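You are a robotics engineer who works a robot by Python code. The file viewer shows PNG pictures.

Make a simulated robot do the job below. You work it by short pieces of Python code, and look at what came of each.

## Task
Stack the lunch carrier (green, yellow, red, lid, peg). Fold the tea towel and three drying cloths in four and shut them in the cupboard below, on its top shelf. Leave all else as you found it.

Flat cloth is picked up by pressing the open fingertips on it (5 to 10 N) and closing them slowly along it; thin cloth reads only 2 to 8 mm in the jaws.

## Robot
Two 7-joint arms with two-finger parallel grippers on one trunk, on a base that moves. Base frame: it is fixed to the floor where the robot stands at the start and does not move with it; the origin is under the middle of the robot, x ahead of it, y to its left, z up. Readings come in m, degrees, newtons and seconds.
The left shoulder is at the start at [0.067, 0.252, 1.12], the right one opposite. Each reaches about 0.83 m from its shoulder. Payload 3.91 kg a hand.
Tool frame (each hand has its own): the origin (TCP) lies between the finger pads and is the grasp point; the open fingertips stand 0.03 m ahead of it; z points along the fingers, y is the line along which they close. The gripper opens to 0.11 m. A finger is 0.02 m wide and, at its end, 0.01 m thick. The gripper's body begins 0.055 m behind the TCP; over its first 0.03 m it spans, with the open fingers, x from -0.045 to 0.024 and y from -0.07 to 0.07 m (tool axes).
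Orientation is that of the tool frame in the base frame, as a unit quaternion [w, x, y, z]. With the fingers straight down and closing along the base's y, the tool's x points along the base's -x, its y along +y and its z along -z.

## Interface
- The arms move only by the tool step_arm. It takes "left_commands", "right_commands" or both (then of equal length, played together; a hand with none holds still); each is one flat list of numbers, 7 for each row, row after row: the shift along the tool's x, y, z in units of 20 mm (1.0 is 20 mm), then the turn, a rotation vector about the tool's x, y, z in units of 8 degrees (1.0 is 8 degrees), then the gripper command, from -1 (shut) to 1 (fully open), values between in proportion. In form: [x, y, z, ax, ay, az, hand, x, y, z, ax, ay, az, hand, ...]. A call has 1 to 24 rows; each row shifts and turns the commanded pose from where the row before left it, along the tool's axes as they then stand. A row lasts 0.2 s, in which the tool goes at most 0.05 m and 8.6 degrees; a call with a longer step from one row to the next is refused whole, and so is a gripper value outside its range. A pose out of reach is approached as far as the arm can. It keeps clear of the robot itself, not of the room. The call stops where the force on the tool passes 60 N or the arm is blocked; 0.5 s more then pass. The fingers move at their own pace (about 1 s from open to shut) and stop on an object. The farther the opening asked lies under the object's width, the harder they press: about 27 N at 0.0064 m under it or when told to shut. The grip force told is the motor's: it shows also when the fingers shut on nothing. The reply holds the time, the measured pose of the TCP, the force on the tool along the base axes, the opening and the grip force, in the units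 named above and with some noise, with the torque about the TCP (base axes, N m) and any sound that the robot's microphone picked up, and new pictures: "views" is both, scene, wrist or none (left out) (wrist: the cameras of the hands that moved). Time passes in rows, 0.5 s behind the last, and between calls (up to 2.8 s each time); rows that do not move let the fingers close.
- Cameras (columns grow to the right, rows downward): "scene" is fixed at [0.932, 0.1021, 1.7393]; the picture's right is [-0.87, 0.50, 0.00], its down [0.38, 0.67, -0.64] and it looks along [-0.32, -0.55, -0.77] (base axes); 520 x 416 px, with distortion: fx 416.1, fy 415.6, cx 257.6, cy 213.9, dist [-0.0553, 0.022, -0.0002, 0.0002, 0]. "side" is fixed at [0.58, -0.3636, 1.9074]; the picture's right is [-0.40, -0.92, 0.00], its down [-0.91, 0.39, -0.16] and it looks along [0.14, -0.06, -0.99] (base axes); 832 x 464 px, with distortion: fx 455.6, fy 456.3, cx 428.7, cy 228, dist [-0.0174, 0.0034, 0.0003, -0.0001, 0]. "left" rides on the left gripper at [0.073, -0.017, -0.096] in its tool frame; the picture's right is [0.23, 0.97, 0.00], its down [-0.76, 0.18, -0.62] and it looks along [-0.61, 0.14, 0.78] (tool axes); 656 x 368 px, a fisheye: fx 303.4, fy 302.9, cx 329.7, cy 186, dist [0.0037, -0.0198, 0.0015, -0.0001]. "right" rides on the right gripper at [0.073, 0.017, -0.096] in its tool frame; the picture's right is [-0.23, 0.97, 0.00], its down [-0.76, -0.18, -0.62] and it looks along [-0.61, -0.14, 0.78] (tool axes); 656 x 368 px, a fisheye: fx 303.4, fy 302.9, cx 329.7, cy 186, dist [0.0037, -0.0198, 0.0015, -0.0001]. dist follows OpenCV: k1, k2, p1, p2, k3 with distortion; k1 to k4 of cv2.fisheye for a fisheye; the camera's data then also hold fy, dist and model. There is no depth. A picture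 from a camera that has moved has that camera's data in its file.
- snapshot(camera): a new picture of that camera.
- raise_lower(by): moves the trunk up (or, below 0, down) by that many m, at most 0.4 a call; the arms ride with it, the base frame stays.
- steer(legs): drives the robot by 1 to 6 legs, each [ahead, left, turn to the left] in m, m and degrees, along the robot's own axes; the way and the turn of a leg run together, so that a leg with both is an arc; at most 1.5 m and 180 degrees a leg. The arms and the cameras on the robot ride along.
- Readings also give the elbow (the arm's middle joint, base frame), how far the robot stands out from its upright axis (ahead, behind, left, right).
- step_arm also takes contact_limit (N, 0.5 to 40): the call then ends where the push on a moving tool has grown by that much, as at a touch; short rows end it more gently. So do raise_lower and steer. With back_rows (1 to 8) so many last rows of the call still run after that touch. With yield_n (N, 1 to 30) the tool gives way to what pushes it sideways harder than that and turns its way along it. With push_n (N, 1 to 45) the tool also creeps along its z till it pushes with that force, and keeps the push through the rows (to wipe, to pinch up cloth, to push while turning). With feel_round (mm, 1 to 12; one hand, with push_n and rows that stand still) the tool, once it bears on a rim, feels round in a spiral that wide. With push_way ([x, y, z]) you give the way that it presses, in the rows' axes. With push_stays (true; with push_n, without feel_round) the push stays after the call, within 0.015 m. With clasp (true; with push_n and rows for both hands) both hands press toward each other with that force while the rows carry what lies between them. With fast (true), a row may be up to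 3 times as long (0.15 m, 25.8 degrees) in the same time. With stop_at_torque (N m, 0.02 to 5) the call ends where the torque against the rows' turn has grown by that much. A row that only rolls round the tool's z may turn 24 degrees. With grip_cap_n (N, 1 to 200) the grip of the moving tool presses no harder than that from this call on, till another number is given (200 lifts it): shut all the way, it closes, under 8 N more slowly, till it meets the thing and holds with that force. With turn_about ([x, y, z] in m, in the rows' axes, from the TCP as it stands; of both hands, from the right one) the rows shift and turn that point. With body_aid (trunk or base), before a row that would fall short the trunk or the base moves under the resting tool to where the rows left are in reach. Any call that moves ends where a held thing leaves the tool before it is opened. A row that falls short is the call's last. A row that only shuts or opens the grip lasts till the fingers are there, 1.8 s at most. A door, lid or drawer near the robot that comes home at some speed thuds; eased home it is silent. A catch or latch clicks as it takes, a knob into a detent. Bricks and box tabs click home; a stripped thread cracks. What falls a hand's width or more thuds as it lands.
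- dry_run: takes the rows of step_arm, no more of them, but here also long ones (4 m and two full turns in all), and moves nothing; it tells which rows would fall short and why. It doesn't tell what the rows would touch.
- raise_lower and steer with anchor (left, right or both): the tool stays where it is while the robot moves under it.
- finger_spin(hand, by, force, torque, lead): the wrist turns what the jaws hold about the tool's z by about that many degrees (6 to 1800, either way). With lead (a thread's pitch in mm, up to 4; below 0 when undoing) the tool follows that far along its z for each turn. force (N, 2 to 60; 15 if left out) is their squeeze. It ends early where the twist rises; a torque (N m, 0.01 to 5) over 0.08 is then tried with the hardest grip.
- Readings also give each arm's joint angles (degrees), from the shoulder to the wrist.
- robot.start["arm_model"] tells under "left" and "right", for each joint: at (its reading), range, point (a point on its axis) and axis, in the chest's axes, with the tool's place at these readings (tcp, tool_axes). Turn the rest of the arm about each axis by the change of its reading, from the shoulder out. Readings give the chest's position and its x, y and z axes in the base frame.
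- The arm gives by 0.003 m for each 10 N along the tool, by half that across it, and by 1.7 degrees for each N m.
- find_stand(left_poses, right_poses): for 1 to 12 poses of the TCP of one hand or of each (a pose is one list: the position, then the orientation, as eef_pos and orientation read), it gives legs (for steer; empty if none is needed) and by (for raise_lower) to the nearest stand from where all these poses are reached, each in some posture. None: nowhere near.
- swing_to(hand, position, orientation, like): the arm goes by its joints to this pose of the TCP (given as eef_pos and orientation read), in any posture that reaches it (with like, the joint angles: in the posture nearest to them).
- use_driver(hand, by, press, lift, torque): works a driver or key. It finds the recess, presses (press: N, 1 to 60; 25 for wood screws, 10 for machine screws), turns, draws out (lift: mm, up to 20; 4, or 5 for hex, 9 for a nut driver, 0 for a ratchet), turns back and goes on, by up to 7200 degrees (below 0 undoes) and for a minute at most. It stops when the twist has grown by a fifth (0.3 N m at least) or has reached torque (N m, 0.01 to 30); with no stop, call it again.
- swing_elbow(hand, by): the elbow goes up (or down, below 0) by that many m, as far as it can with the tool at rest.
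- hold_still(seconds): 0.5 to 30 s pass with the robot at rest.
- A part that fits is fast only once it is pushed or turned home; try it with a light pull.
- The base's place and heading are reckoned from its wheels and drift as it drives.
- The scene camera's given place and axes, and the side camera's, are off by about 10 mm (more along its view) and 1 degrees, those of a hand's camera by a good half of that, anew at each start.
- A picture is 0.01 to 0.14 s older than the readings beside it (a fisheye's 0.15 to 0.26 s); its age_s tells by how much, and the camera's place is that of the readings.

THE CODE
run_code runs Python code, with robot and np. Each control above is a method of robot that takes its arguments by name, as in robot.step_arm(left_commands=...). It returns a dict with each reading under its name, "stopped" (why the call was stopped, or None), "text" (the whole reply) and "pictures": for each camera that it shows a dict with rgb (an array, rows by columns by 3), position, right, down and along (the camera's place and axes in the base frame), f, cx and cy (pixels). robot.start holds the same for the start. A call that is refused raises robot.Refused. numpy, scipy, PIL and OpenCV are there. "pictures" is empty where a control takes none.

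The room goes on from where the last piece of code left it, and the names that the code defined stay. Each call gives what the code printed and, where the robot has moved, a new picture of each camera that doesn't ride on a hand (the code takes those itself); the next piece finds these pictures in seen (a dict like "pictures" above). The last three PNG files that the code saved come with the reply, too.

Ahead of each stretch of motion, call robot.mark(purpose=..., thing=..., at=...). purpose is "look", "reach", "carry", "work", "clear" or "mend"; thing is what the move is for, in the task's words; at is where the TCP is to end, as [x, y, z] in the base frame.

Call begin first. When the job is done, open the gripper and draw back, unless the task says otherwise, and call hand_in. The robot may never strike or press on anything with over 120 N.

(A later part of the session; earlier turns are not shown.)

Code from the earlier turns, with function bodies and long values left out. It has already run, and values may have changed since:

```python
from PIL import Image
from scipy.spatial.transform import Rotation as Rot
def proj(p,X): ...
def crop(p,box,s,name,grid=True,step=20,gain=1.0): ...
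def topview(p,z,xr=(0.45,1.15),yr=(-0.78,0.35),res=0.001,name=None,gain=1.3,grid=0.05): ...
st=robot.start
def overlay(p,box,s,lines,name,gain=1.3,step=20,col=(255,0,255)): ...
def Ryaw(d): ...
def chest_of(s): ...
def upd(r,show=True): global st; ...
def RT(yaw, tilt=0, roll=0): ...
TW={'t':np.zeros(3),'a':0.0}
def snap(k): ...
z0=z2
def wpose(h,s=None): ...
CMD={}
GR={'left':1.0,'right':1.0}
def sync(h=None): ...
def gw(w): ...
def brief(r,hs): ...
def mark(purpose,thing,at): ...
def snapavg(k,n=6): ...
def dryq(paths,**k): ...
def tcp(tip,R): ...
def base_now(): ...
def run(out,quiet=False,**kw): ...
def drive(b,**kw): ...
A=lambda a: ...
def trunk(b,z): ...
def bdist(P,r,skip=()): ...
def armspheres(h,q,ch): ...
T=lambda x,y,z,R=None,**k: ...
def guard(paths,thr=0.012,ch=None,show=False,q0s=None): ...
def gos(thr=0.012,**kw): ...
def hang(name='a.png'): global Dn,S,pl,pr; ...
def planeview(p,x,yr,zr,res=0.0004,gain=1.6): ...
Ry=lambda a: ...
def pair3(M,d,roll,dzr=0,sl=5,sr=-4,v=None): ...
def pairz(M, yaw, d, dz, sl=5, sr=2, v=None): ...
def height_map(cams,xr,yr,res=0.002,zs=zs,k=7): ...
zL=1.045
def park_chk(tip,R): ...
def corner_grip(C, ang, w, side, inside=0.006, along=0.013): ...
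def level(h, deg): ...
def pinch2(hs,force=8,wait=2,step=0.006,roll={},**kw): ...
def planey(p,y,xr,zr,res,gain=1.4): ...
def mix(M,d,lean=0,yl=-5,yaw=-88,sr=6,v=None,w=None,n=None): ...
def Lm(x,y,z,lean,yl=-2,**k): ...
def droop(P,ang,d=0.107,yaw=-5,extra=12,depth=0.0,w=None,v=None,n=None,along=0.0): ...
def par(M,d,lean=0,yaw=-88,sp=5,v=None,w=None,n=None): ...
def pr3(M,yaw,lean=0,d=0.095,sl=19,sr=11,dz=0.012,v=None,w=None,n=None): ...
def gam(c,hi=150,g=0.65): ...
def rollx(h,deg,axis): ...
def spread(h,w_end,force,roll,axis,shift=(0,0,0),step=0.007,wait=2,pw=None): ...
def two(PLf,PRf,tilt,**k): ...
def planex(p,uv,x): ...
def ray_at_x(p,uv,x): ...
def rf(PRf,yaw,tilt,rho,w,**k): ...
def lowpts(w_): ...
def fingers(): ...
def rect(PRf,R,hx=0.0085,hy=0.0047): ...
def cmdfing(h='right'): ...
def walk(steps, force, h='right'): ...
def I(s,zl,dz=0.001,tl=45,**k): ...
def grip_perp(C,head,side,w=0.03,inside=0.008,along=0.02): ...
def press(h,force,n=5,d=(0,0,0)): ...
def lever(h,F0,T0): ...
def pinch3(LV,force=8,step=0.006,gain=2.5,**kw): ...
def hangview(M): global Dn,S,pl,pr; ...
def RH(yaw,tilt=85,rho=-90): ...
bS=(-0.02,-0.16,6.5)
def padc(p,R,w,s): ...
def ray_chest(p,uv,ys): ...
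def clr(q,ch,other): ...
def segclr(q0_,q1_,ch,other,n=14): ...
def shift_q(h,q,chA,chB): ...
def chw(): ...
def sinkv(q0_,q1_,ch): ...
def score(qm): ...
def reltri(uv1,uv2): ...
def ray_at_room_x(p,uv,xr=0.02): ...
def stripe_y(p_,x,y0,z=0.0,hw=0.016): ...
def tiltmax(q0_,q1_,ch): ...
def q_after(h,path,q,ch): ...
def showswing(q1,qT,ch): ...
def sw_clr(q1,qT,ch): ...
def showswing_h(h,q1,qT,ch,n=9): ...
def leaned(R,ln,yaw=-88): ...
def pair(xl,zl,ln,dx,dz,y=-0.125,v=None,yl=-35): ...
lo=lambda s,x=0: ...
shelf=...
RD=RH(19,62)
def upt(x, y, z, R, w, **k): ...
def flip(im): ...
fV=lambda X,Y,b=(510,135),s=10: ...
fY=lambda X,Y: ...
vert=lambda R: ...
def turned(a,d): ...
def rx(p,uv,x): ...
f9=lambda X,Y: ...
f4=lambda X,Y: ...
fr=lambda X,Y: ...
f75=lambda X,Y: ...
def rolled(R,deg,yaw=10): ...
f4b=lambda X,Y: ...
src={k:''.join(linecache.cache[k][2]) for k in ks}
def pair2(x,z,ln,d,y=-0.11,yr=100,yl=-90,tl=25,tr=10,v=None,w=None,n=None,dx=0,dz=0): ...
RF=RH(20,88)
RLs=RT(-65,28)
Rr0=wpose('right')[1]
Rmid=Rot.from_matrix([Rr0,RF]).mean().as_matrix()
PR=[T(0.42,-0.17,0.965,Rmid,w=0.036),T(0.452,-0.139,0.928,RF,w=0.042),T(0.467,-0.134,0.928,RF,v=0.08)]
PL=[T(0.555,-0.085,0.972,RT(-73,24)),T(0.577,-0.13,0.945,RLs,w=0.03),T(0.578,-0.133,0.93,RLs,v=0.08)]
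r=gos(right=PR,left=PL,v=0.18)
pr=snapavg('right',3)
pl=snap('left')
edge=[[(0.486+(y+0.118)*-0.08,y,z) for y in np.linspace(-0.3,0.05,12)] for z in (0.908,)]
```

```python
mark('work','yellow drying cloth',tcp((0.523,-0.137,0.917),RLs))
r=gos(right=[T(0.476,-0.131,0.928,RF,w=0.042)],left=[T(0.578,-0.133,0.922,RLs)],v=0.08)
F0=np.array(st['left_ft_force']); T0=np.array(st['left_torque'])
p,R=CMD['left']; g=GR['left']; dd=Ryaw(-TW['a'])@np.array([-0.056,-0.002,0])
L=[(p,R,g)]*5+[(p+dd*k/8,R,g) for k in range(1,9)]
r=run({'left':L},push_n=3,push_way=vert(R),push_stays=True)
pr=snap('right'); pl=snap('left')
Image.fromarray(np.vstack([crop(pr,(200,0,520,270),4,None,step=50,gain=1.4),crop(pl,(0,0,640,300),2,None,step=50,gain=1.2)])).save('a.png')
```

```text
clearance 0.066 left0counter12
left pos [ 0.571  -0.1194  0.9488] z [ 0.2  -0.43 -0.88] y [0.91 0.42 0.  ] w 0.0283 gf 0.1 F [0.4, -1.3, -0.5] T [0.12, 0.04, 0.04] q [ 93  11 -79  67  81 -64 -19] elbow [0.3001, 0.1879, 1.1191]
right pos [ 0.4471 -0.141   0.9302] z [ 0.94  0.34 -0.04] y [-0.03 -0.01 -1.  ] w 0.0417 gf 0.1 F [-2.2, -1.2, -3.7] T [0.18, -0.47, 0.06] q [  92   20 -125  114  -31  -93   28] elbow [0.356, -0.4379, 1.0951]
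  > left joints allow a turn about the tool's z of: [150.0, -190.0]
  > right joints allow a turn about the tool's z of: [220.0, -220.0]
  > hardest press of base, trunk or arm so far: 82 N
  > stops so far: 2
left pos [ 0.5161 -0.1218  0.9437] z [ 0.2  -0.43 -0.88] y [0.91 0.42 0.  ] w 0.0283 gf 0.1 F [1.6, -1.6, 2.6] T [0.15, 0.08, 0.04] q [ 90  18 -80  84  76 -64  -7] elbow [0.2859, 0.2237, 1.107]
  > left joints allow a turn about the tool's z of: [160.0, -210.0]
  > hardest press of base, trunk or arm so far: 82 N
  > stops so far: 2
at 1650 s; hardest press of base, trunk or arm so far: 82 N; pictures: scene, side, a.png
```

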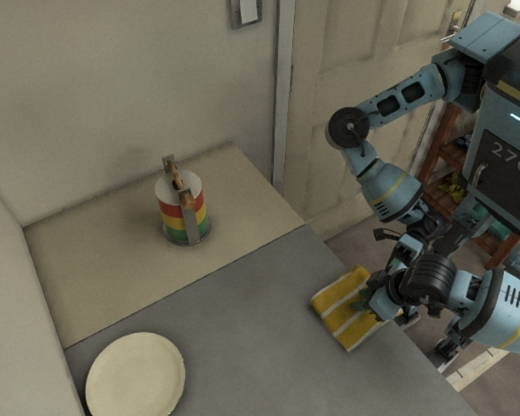

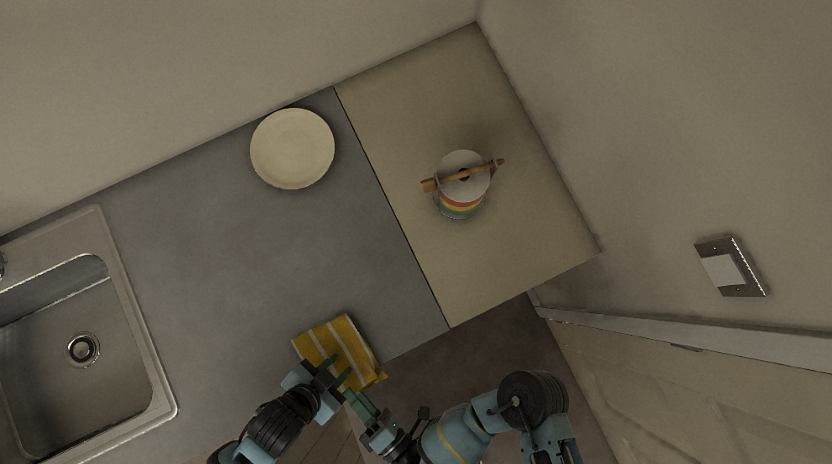

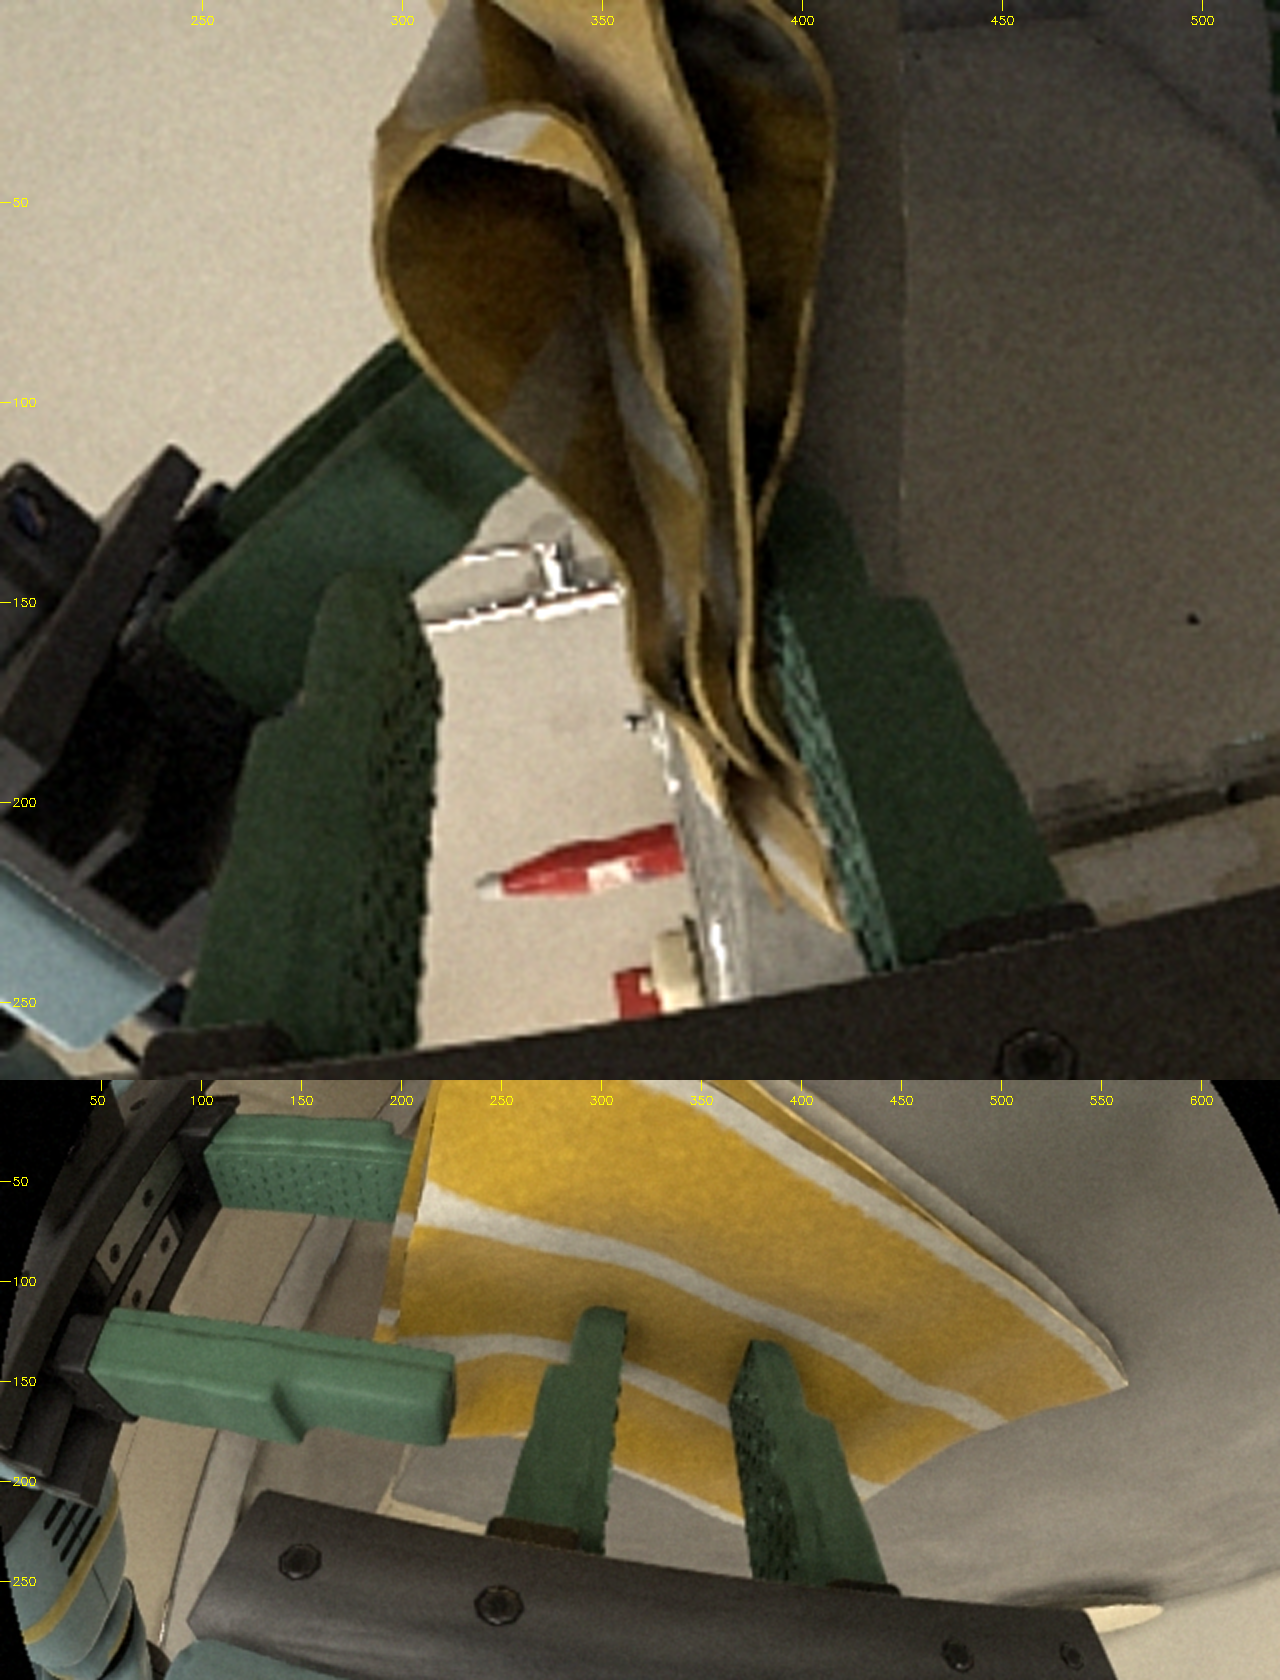

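```python
mark('reach','yellow drying cloth',tcp((0.476,-0.131,0.9125),RF))
p,R=CMD['right']; g0=GR['right']; w0=0.042
L=[(p,R,g0)]
for k in range(1,6):
    w=w0*(1-k/5); L.append((p+np.array([0,0,-0.0155*max(0,k-0.5)/4.5]),R,gw(w) if k<5 else -1.0))
L+= [L[-1]]*1
r=run({'right':L})
pr=snap('right')
crop(pr,(200,0,520,270),4,'a.png',step=50,gain=1.4)
sync('left')
RC=RH(19,75)
PLk=[T(0.520,-0.12,0.965,RLs,n=2),T(0.485,-0.04,1.07,RT(-68,28)),T(0.445,0.07,1.14,RT(-71,28)),T(0.417,0.142,1.17,RT(-73,28))]
PRk=[T(0.476,-0.131,0.914,RF),T(0.445,-0.127,0.965,RH(20,80),v=0.12),T(0.395,-0.115,0.95,RC,v=0.10),T(0.405,-0.095,0.845,RC,v=0.15)]
print(guard({'left':PLk,'right':PRk},None,ch=chw(),show=True)); print(dryq({'left':PLk,'right':PRk}))
chL=trunk(base_now(),zL)
for h,P_ in(('left',PLk),('right',PRk)):
    q=q_after(h,P_,np.array(st[h+'_joint angles']),chw()); q2=shift_q(h,q,chw(),chL); print(h,q.round(),q2.round(),bdist(*armspheres(h,q2,chL)))
```

```text
right pos [ 0.4472 -0.1413  0.9152] z [ 0.94  0.34 -0.03] y [-0.03 -0.01 -1.  ] w 0.0043 gf 26.0 F [-2.0, -1.5, -0.7] T [0.22, -0.55, 0.05] q [  89   20 -124  112  -33  -92   28] elbow [0.3501, -0.439, 1.08]
  > right joints allow a turn about the tool's z of: [210.0, -220.0]
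  > hardest press of base, trunk or arm so far: 82 N
  > stops so far: 2
   left 0 [ 0.514 -0.107  0.991] min 0.088 counter12 [ 94  20 -78  87  79 -69  -7] elbow [0.29 0.22 1.13] err 0.000
   left 1 [ 0.48  -0.027  1.096] min 0.139 counter12 [102  33 -71  99  91 -79 -10] elbow [0.26 0.29 1.18] err 0.000
   left 2 [0.44  0.083 1.166] min 0.239 counter12 [105  49 -63 103 104 -88 -21] elbow [0.2  0.35 1.21] err 0.000
   left 3 [0.413 0.155 1.196] min 0.257 door0 [107  58 -60 102 111 -95 -30] elbow [0.16 0.39 1.22] err 0.000
   right 0 [ 0.448 -0.141  0.915] min 0.078 counter13 [  88   20 -124  111  -33  -92   28] elbow [ 0.35 -0.46  1.08] err 0.000
   right 1 [ 0.417 -0.137  0.97 ] min 0.095 counter13 [  94   21 -118  126  -20  -96   19] elbow [ 0.36 -0.46  1.11] err 0.000
   right 2 [ 0.368 -0.124  0.958] min 0.141 counter13 [  89   16 -117  129  -17 -105   16] elbow [ 0.36 -0.43  1.08] err 0.000
   right 3 [ 0.378 -0.104  0.853] min 0.133 counter14 [  80   11 -123  110  -24  -96   24] elbow [ 0.33 -0.41  1.03] err 0.000
(np.float64(0.07769273919766675), 'right0counter13')
every row is in reach
left [107.  58. -59. 102. 111. -95. -30.] [118.  61. -52. 110. 112. -96. -25.] (np.float64(0.07987662251727878), 'door0')
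right [  80.   11. -123.  110.  -23.  -96.   25.] [  90.   11. -122.  114.  -28. -101.   20.] (np.float64(0.07325395001723403), 'counter4')
at 1652 s; hardest press of base, trunk or arm so far: 82 N; pictures: scene, side, a.png
```

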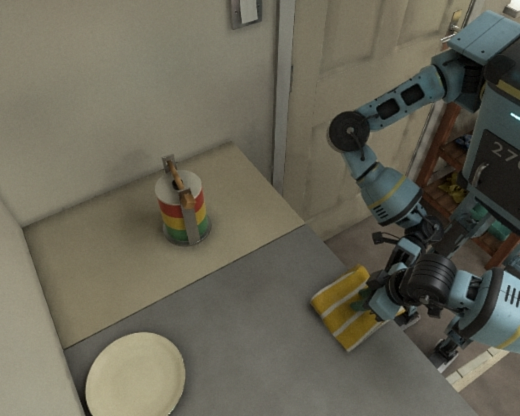

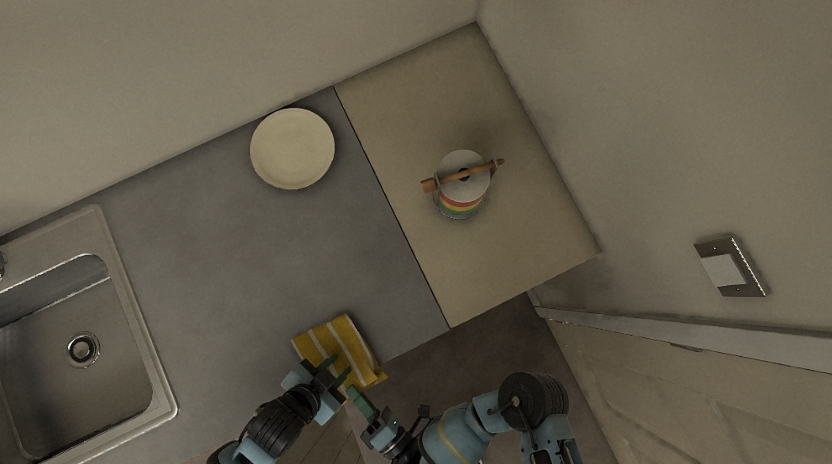

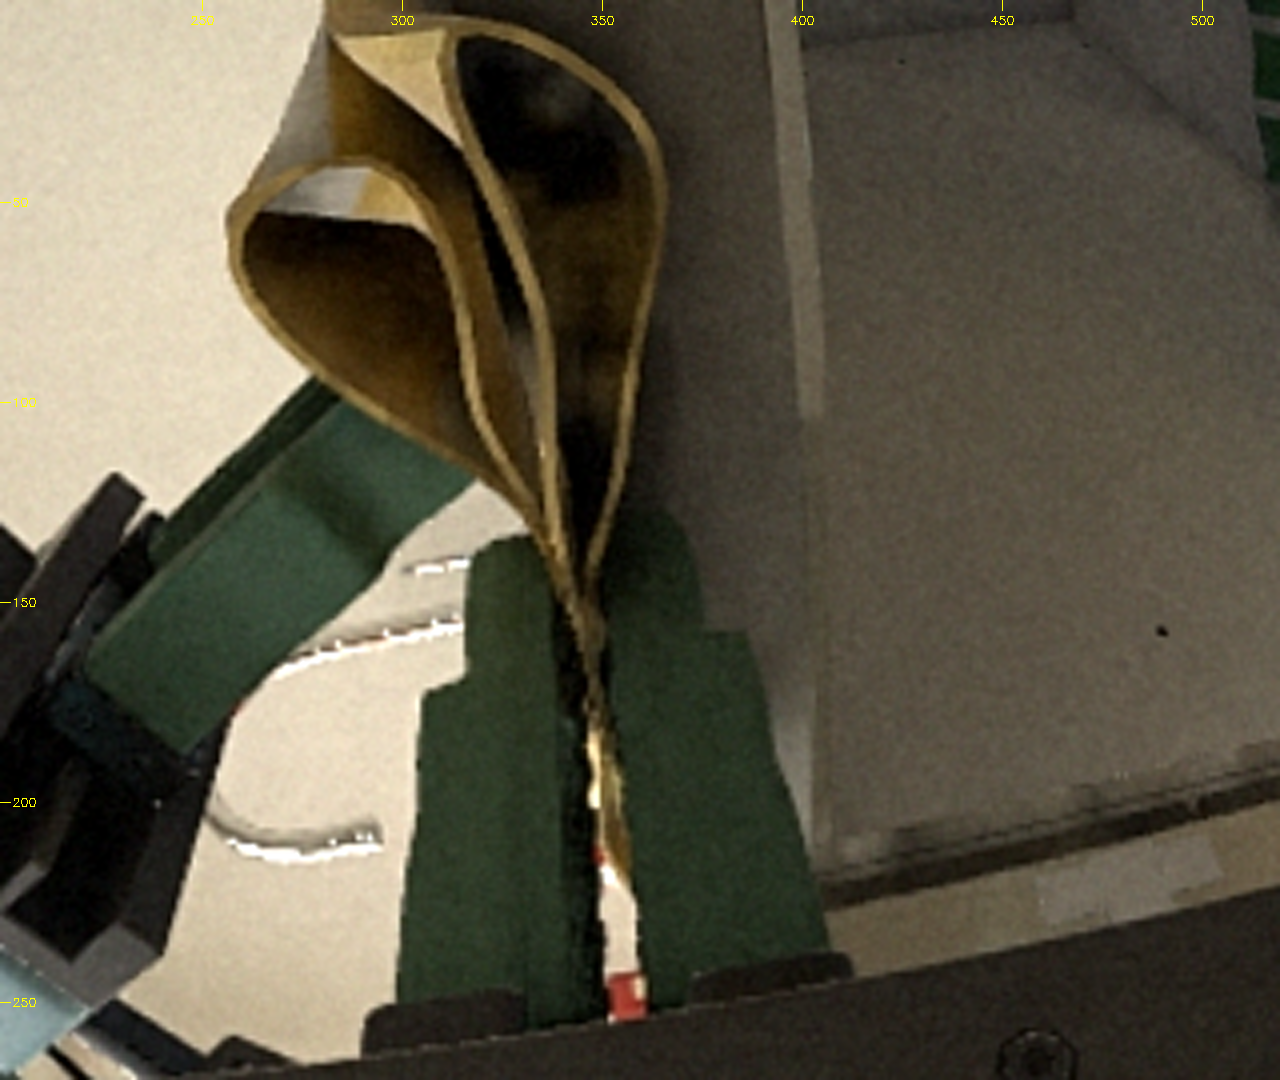

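```python
mark('carry','yellow drying cloth',tcp((0.405,-0.095,0.845),RC))
r=gos(left=PLk,right=PRk,v=0.2)
S=snapavg('scene',3); Dn=snapavg('side',3)
dz=float(zL-chest_of(st)[0][2])
for h in ('left','right'):
    q2=shift_q(h,np.array(st[h+'_joint angles']),chw(),chL); d_=bdist(*armspheres(h,q2,chL)); print(h,q2.round(),d_); assert d_[0]>0.02
mark('carry','yellow drying cloth',wpose('right')[0]+[0,0,dz])
r=robot.raise_lower(by=dz); upd(r,False); sync(); brief(r,['left','right']); print(r['stopped'],chest_of(st)[0]); assert 'leant' not in r['text']
pr=snapavg('right',5); Image.fromarray(gam(crop(pr,(0,0,656,368),2,None,step=50),hi=200,g=0.75)).save('a.png')
u=proj(S,np.array([[0.42,-0.1,0.80]]))[0].astype(int); x0=min(u[0]-70,380); y0=min(u[1]-70,276)
u2=proj(Dn,np.array([[0.42,-0.1,0.80]]))[0].astype(int); x2=u2[0]-70; y2=min(u2[1]-70,324)
Image.fromarray(np.hstack([crop(S,(x0,y0,x0+140,y0+140),5,None,gain=1.8),crop(Dn,(x2,y2,x2+140,y2+140),5,None,gain=1.8)])).save('b.png')
```

```text
clearance 0.078 right0counter13
left pos [0.4136 0.1544 1.1969] z [ 0.14 -0.44 -0.89] y [0.96 0.3  0.  ] w 0.0283 gf 0.0 F [0.7, -1.4, -0.6] T [0.13, 0.07, 0.02] q [106  57 -59 102 110 -95 -29] elbow [0.1541, 0.403, 1.2139]
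right pos [ 0.3769 -0.105   0.853 ] z [ 0.91  0.32 -0.25] y [-0.24 -0.08 -0.97] w 0.0043 gf 25.5 F [-2.0, -1.3, -3.7] T [0.22, -0.51, 0.1] q [  80   11 -123  110  -24  -97   24] elbow [0.3319, -0.392, 1.0352]
  > left joints allow a turn about the tool's z of: [140.0, -210.0]
  > right joints allow a turn about the tool's z of: [200.0, -220.0]
  > hardest press of base, trunk or arm so far: 82 N
  > stops so far: 2
left [117.  61. -52. 110. 112. -97. -25.] (np.float64(0.07987662251727878), 'door0')
right [  91.   12. -122.  114.  -28. -101.   19.] (np.float64(0.07287381451025438), 'counter4')
left pos [0.4144 0.1547 1.0301] z [ 0.13 -0.45 -0.88] y [ 0.96  0.29 -0.  ] w 0.0283 gf 0.1 F [0.6, -1.5, -0.8] T [0.13, 0.06, 0.02] q [ 103   51  -30  110  104 -109  -20] elbow [0.2099, 0.3931, 0.9789]
right pos [ 0.3773 -0.1045  0.6869] z [ 0.91  0.32 -0.26] y [-0.24 -0.08 -0.97] w 0.0043 gf 25.9 F [-2.1, -1.4, -3.6] T [0.22, -0.49, 0.09] q [ 48  19 -78 115 -53 -71 -14] elbow [0.1769, -0.4529, 0.7211]
  > hardest press of base, trunk or arm so far: 82 N
  > stops so far: 2
None [ 0.0388 -0.1327  1.0448]
at 1659 s; hardest press of base, trunk or arm so far: 82 N; pictures: scene, side, a.png, b.png
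```

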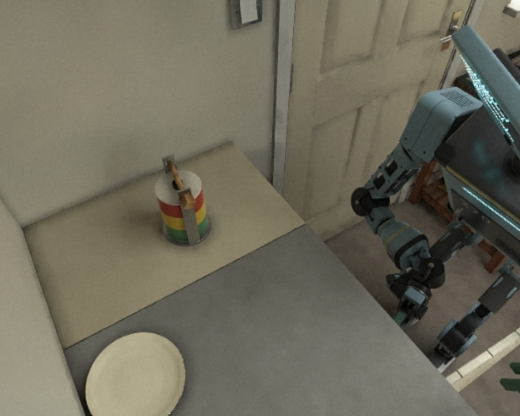

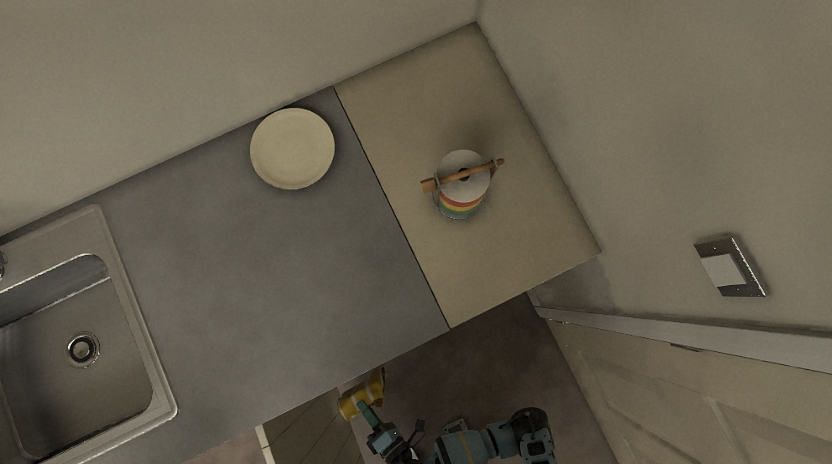

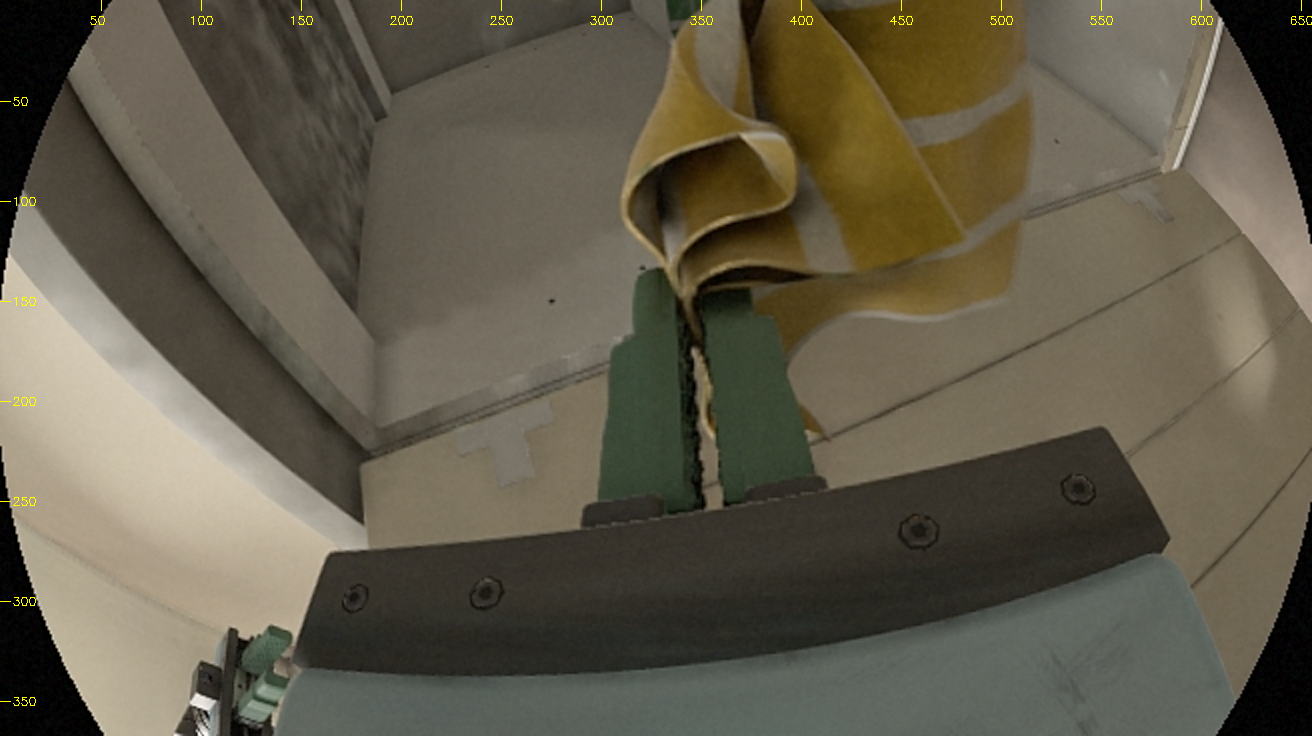

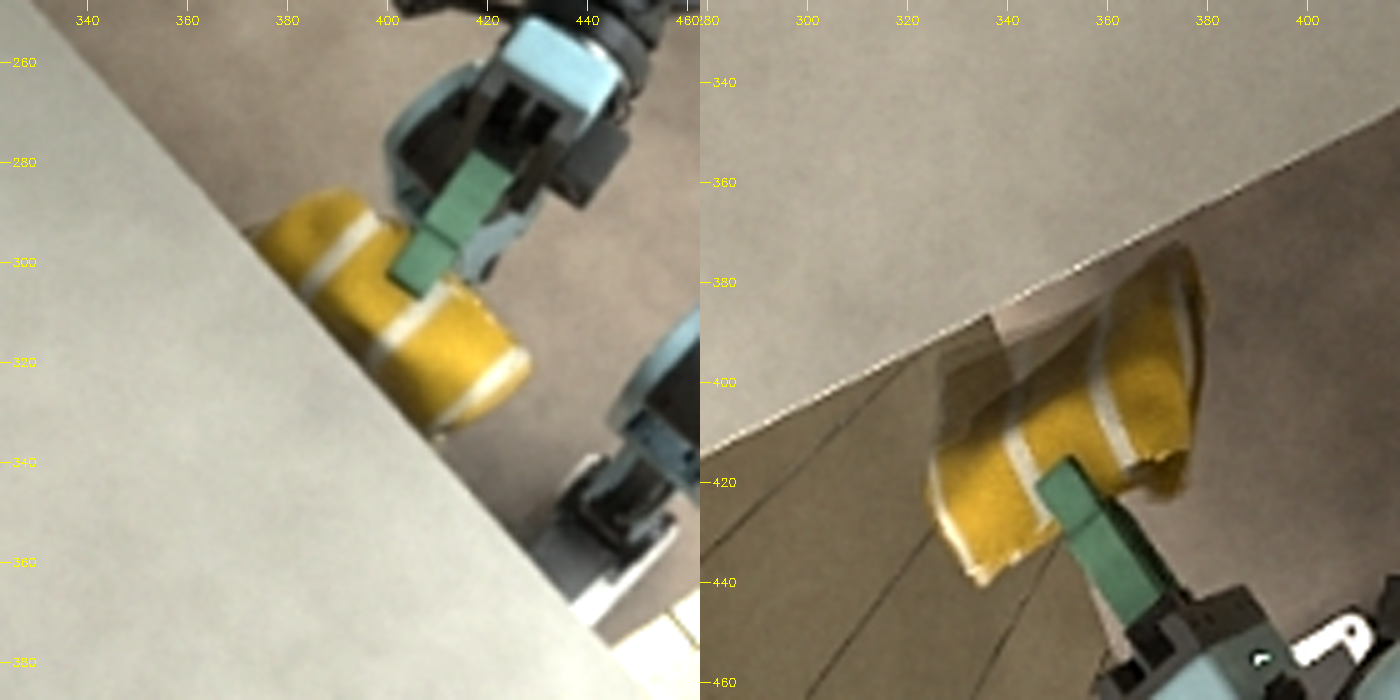

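```python
PI=[T(0.52,-0.04,0.678,RC),T(0.635,-0.025,0.672,RC),T(0.635,-0.025,0.638,RC,v=0.08),T(0.598,-0.025,0.598,RC,v=0.08),T(0.568,-0.026,0.567,RC,v=0.08)]
print(guard({'right':PI},0.015,ch=chw(),show=True)); t_=dryq({'right':PI}); print(t_); assert 'every row' in t_
mark('carry','yellow drying cloth',tcp((0.55,-0.03,0.54),RD))
r=gos(right=PI,v=0.15)
pr=snapavg('right',4)
Image.fromarray(np.rot90(gam(overlay(pr,(150,0,560,280),4,shelf,None,gain=1.0,step=1000),hi=200,g=0.7),-1).copy()).save('a.png')
```

```text
right 0 [ 0.493 -0.049  0.686] min 0.093 door14 [ 60   9 -71  95 -43 -62 -14] elbow [ 0.24 -0.41  0.74] err 0.000
   right 1 [ 0.608 -0.034  0.68 ] min 0.074 lwall14 [ 71   3 -67  72 -38 -48  -9] elbow [ 0.29 -0.37  0.77] err 0.000
   right 2 [ 0.608 -0.034  0.646] min 0.074 lwall14 [ 69   1 -68  65 -45 -44  -2] elbow [ 0.29 -0.35  0.77] err 0.000
   right 3 [ 0.571 -0.034  0.606] min 0.066 shelf13 [ 65   1 -70  63 -52 -45   4] elbow [ 0.26 -0.35  0.75] err 0.000
   right 4 [ 0.541 -0.035  0.575] min 0.067 shelf13 [ 61   0 -72  61 -59 -46  10] elbow [ 0.24 -0.35  0.74] err 0.000
(np.float64(0.0659689151456978), 'right3shelf13')
every row is in reach
clearance 0.066 right3shelf13
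right pos [ 0.5403 -0.0366  0.5729] z [ 0.91  0.32 -0.26] y [-0.24 -0.09 -0.97] w 0.0043 gf 26.1 F [-2.2, -1.0, -3.5] T [0.21, -0.52, 0.05] q [ 61   0 -71  61 -59 -46  10] elbow [0.239, -0.3341, 0.741]
  > right joints allow a turn about the tool's z of: [170.0, -220.0]
  > hardest press of base, trunk or arm so far: 82 N
  > stops so far: 2
at 1663 s; hardest press of base, trunk or arm so far: 82 N; pictures: scene, side, a.png
```

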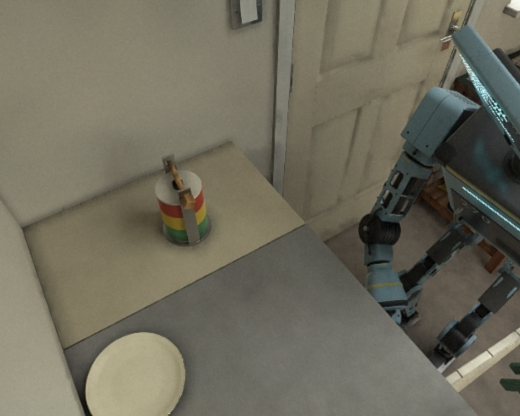

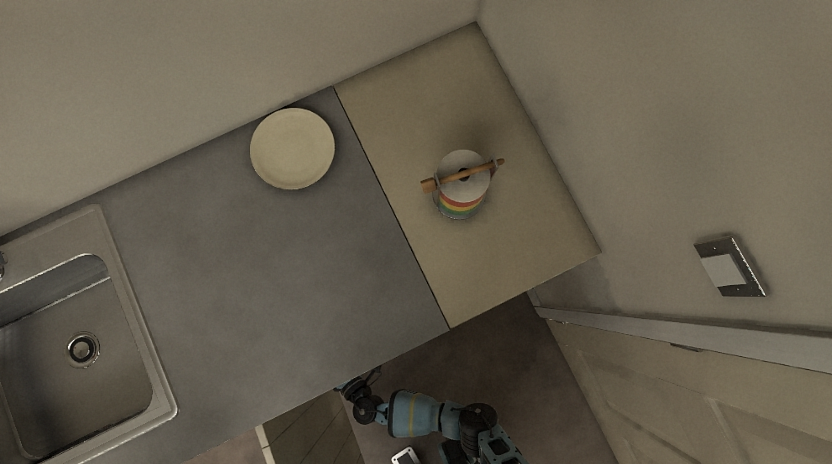

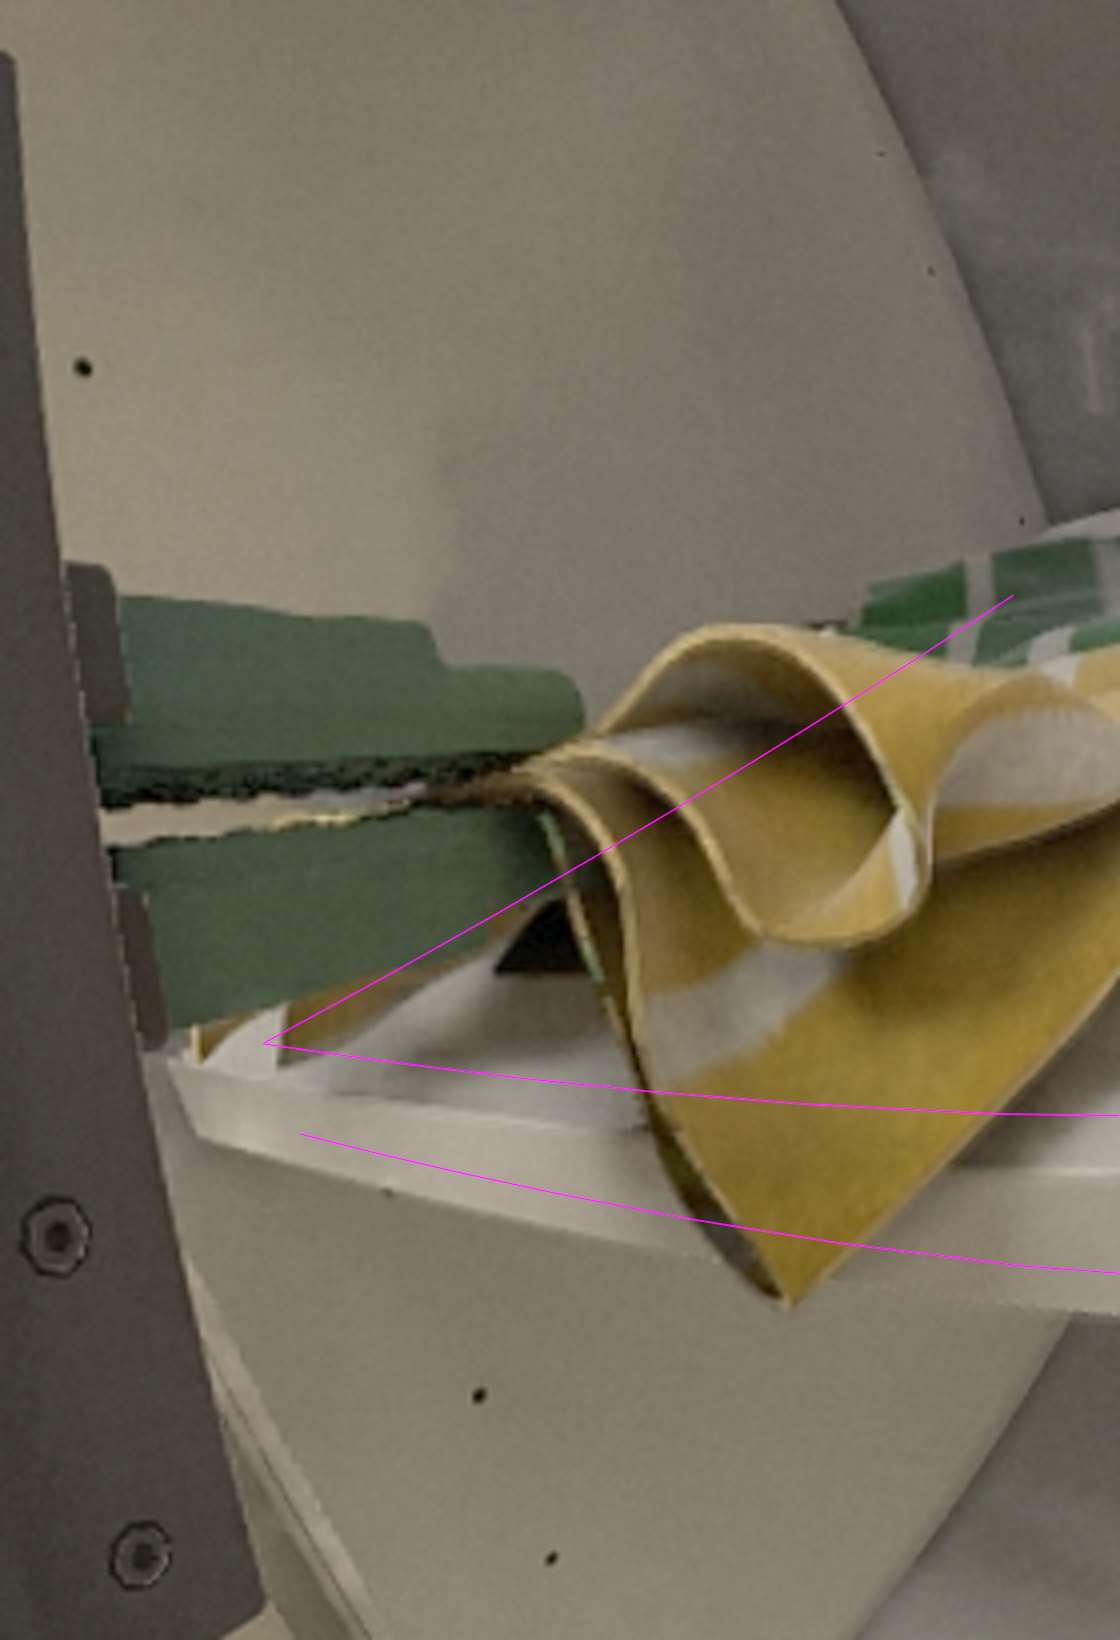

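```python
RD=RH(19,62)
PJ=[T(0.545,-0.028,0.557,RH(19,70),v=0.06),T(0.547,-0.03,0.54,RD,v=0.05)]
print(guard({'right':PJ},0.012,ch=chw()))
r=gos(right=PJ,v=0.1,contact_limit=6)
pr=snapavg('right',4)
Image.fromarray(np.rot90(gam(overlay(pr,(150,0,560,280),4,shelf,None,gain=1.0,step=1000),hi=200,g=0.7),-1).copy()).save('a.png')
```

```text
(np.float64(0.07895712759538495), 'right1door14')
clearance 0.071 right0door14
right pos [ 0.5222 -0.0393  0.5528] z [ 0.83  0.29 -0.47] y [-0.44 -0.16 -0.88] w 0.0043 gf 26.1 F [-2.5, -1.2, -3.0] T [0.25, -0.58, 0.08] q [ 60   1 -68  67 -38 -47  -9] elbow [0.2349, -0.3411, 0.738]
  > right joints allow a turn about the tool's z of: [100.0, -220.0]
  > hardest press of base, trunk or arm so far: 82 N
  > stops so far: 2
at 1665 s; hardest press of base, trunk or arm so far: 82 N; pictures: scene, side, a.png
```

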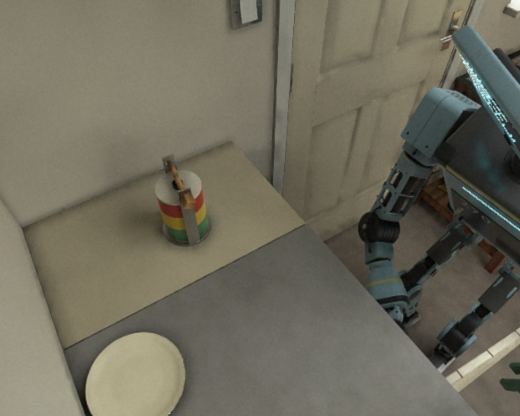

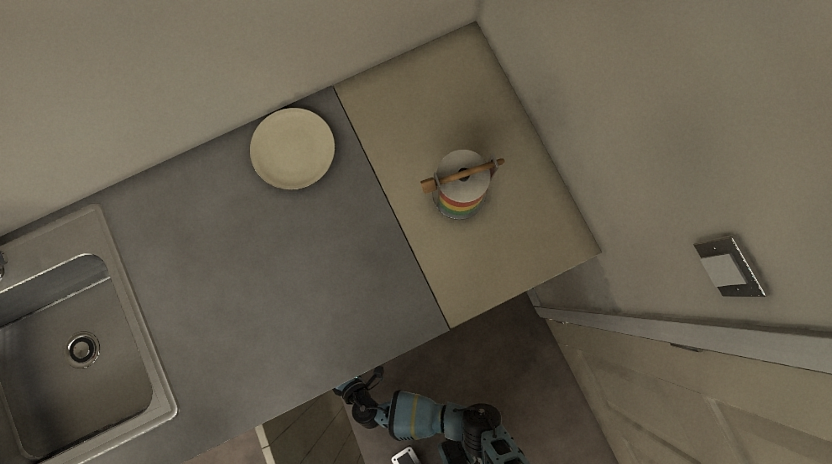

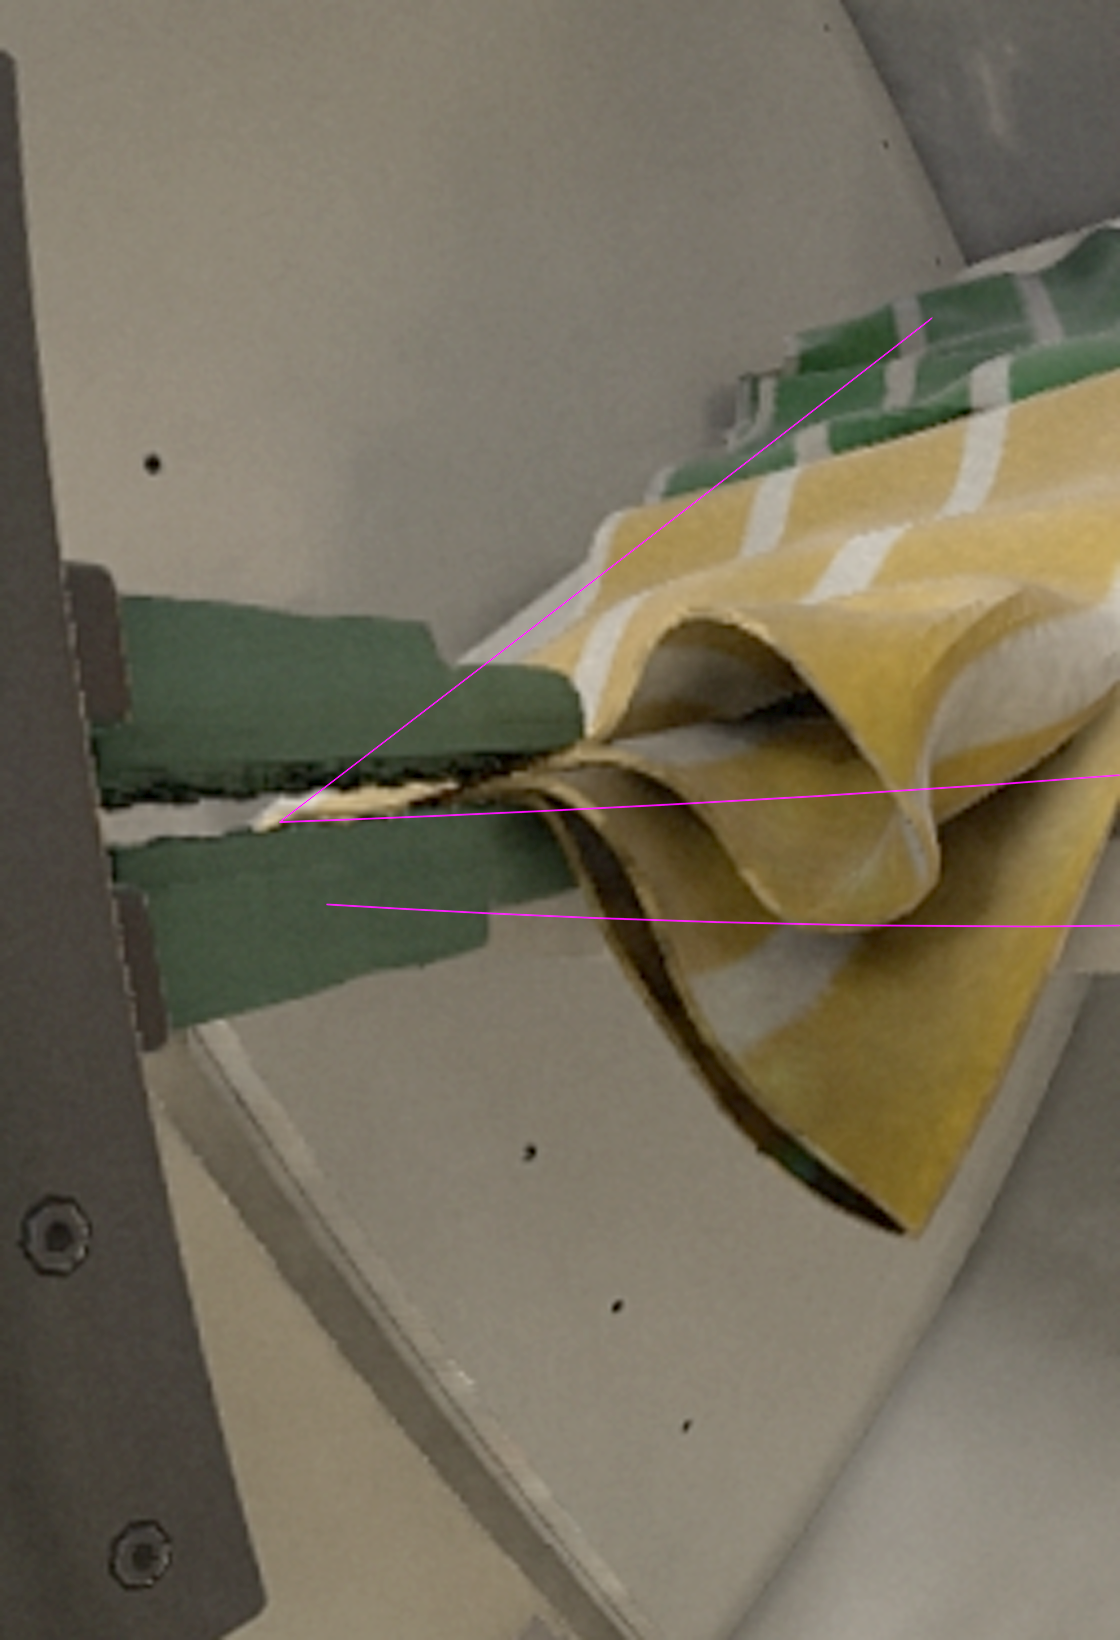

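```python
PK=[upt(0.557,-0.027,0.540,RD,0.03,n=3),upt(0.569,-0.024,0.539,RD,0.075,n=5),upt(0.579,-0.023,0.533,RD,0.075,n=2)]
mark('work','yellow drying cloth',upt(0.617,-0.022,0.528,RD,0.075)['p'])
F0=np.array(st['right_ft_force'])
r=gos(right=PK,v=0.06,contact_limit=8,smooth=False)
pr=snapavg('right',4)
Image.fromarray(np.rot90(gam(overlay(pr,(120,0,560,280),3.5,shelf,None,gain=1.0,step=1000),hi=200,g=0.7),-1).copy()).save('a.png')
print(np.array(st['right_ft_force'])-F0)
```

```text
clearance 0.065 right2shelf14
right pos [ 0.5373 -0.0389  0.5126] z [ 0.84  0.29 -0.47] y [-0.44 -0.16 -0.88] w 0.0753 gf 0.0 F [-2.7, -1.2, -2.7] T [0.21, -0.51, 0.06] q [ 62  -4 -70  51 -46 -40   2] elbow [0.241, -0.3121, 0.747]
  > right joints allow a turn about the tool's z of: [130.0, -220.0]
  > hardest press of base, trunk or arm so far: 82 N
  > stops so far: 2
[-0.2  0.   0.3]
at 1668 s; hardest press of base, trunk or arm so far: 82 N; pictures: scene, side, a.png
```

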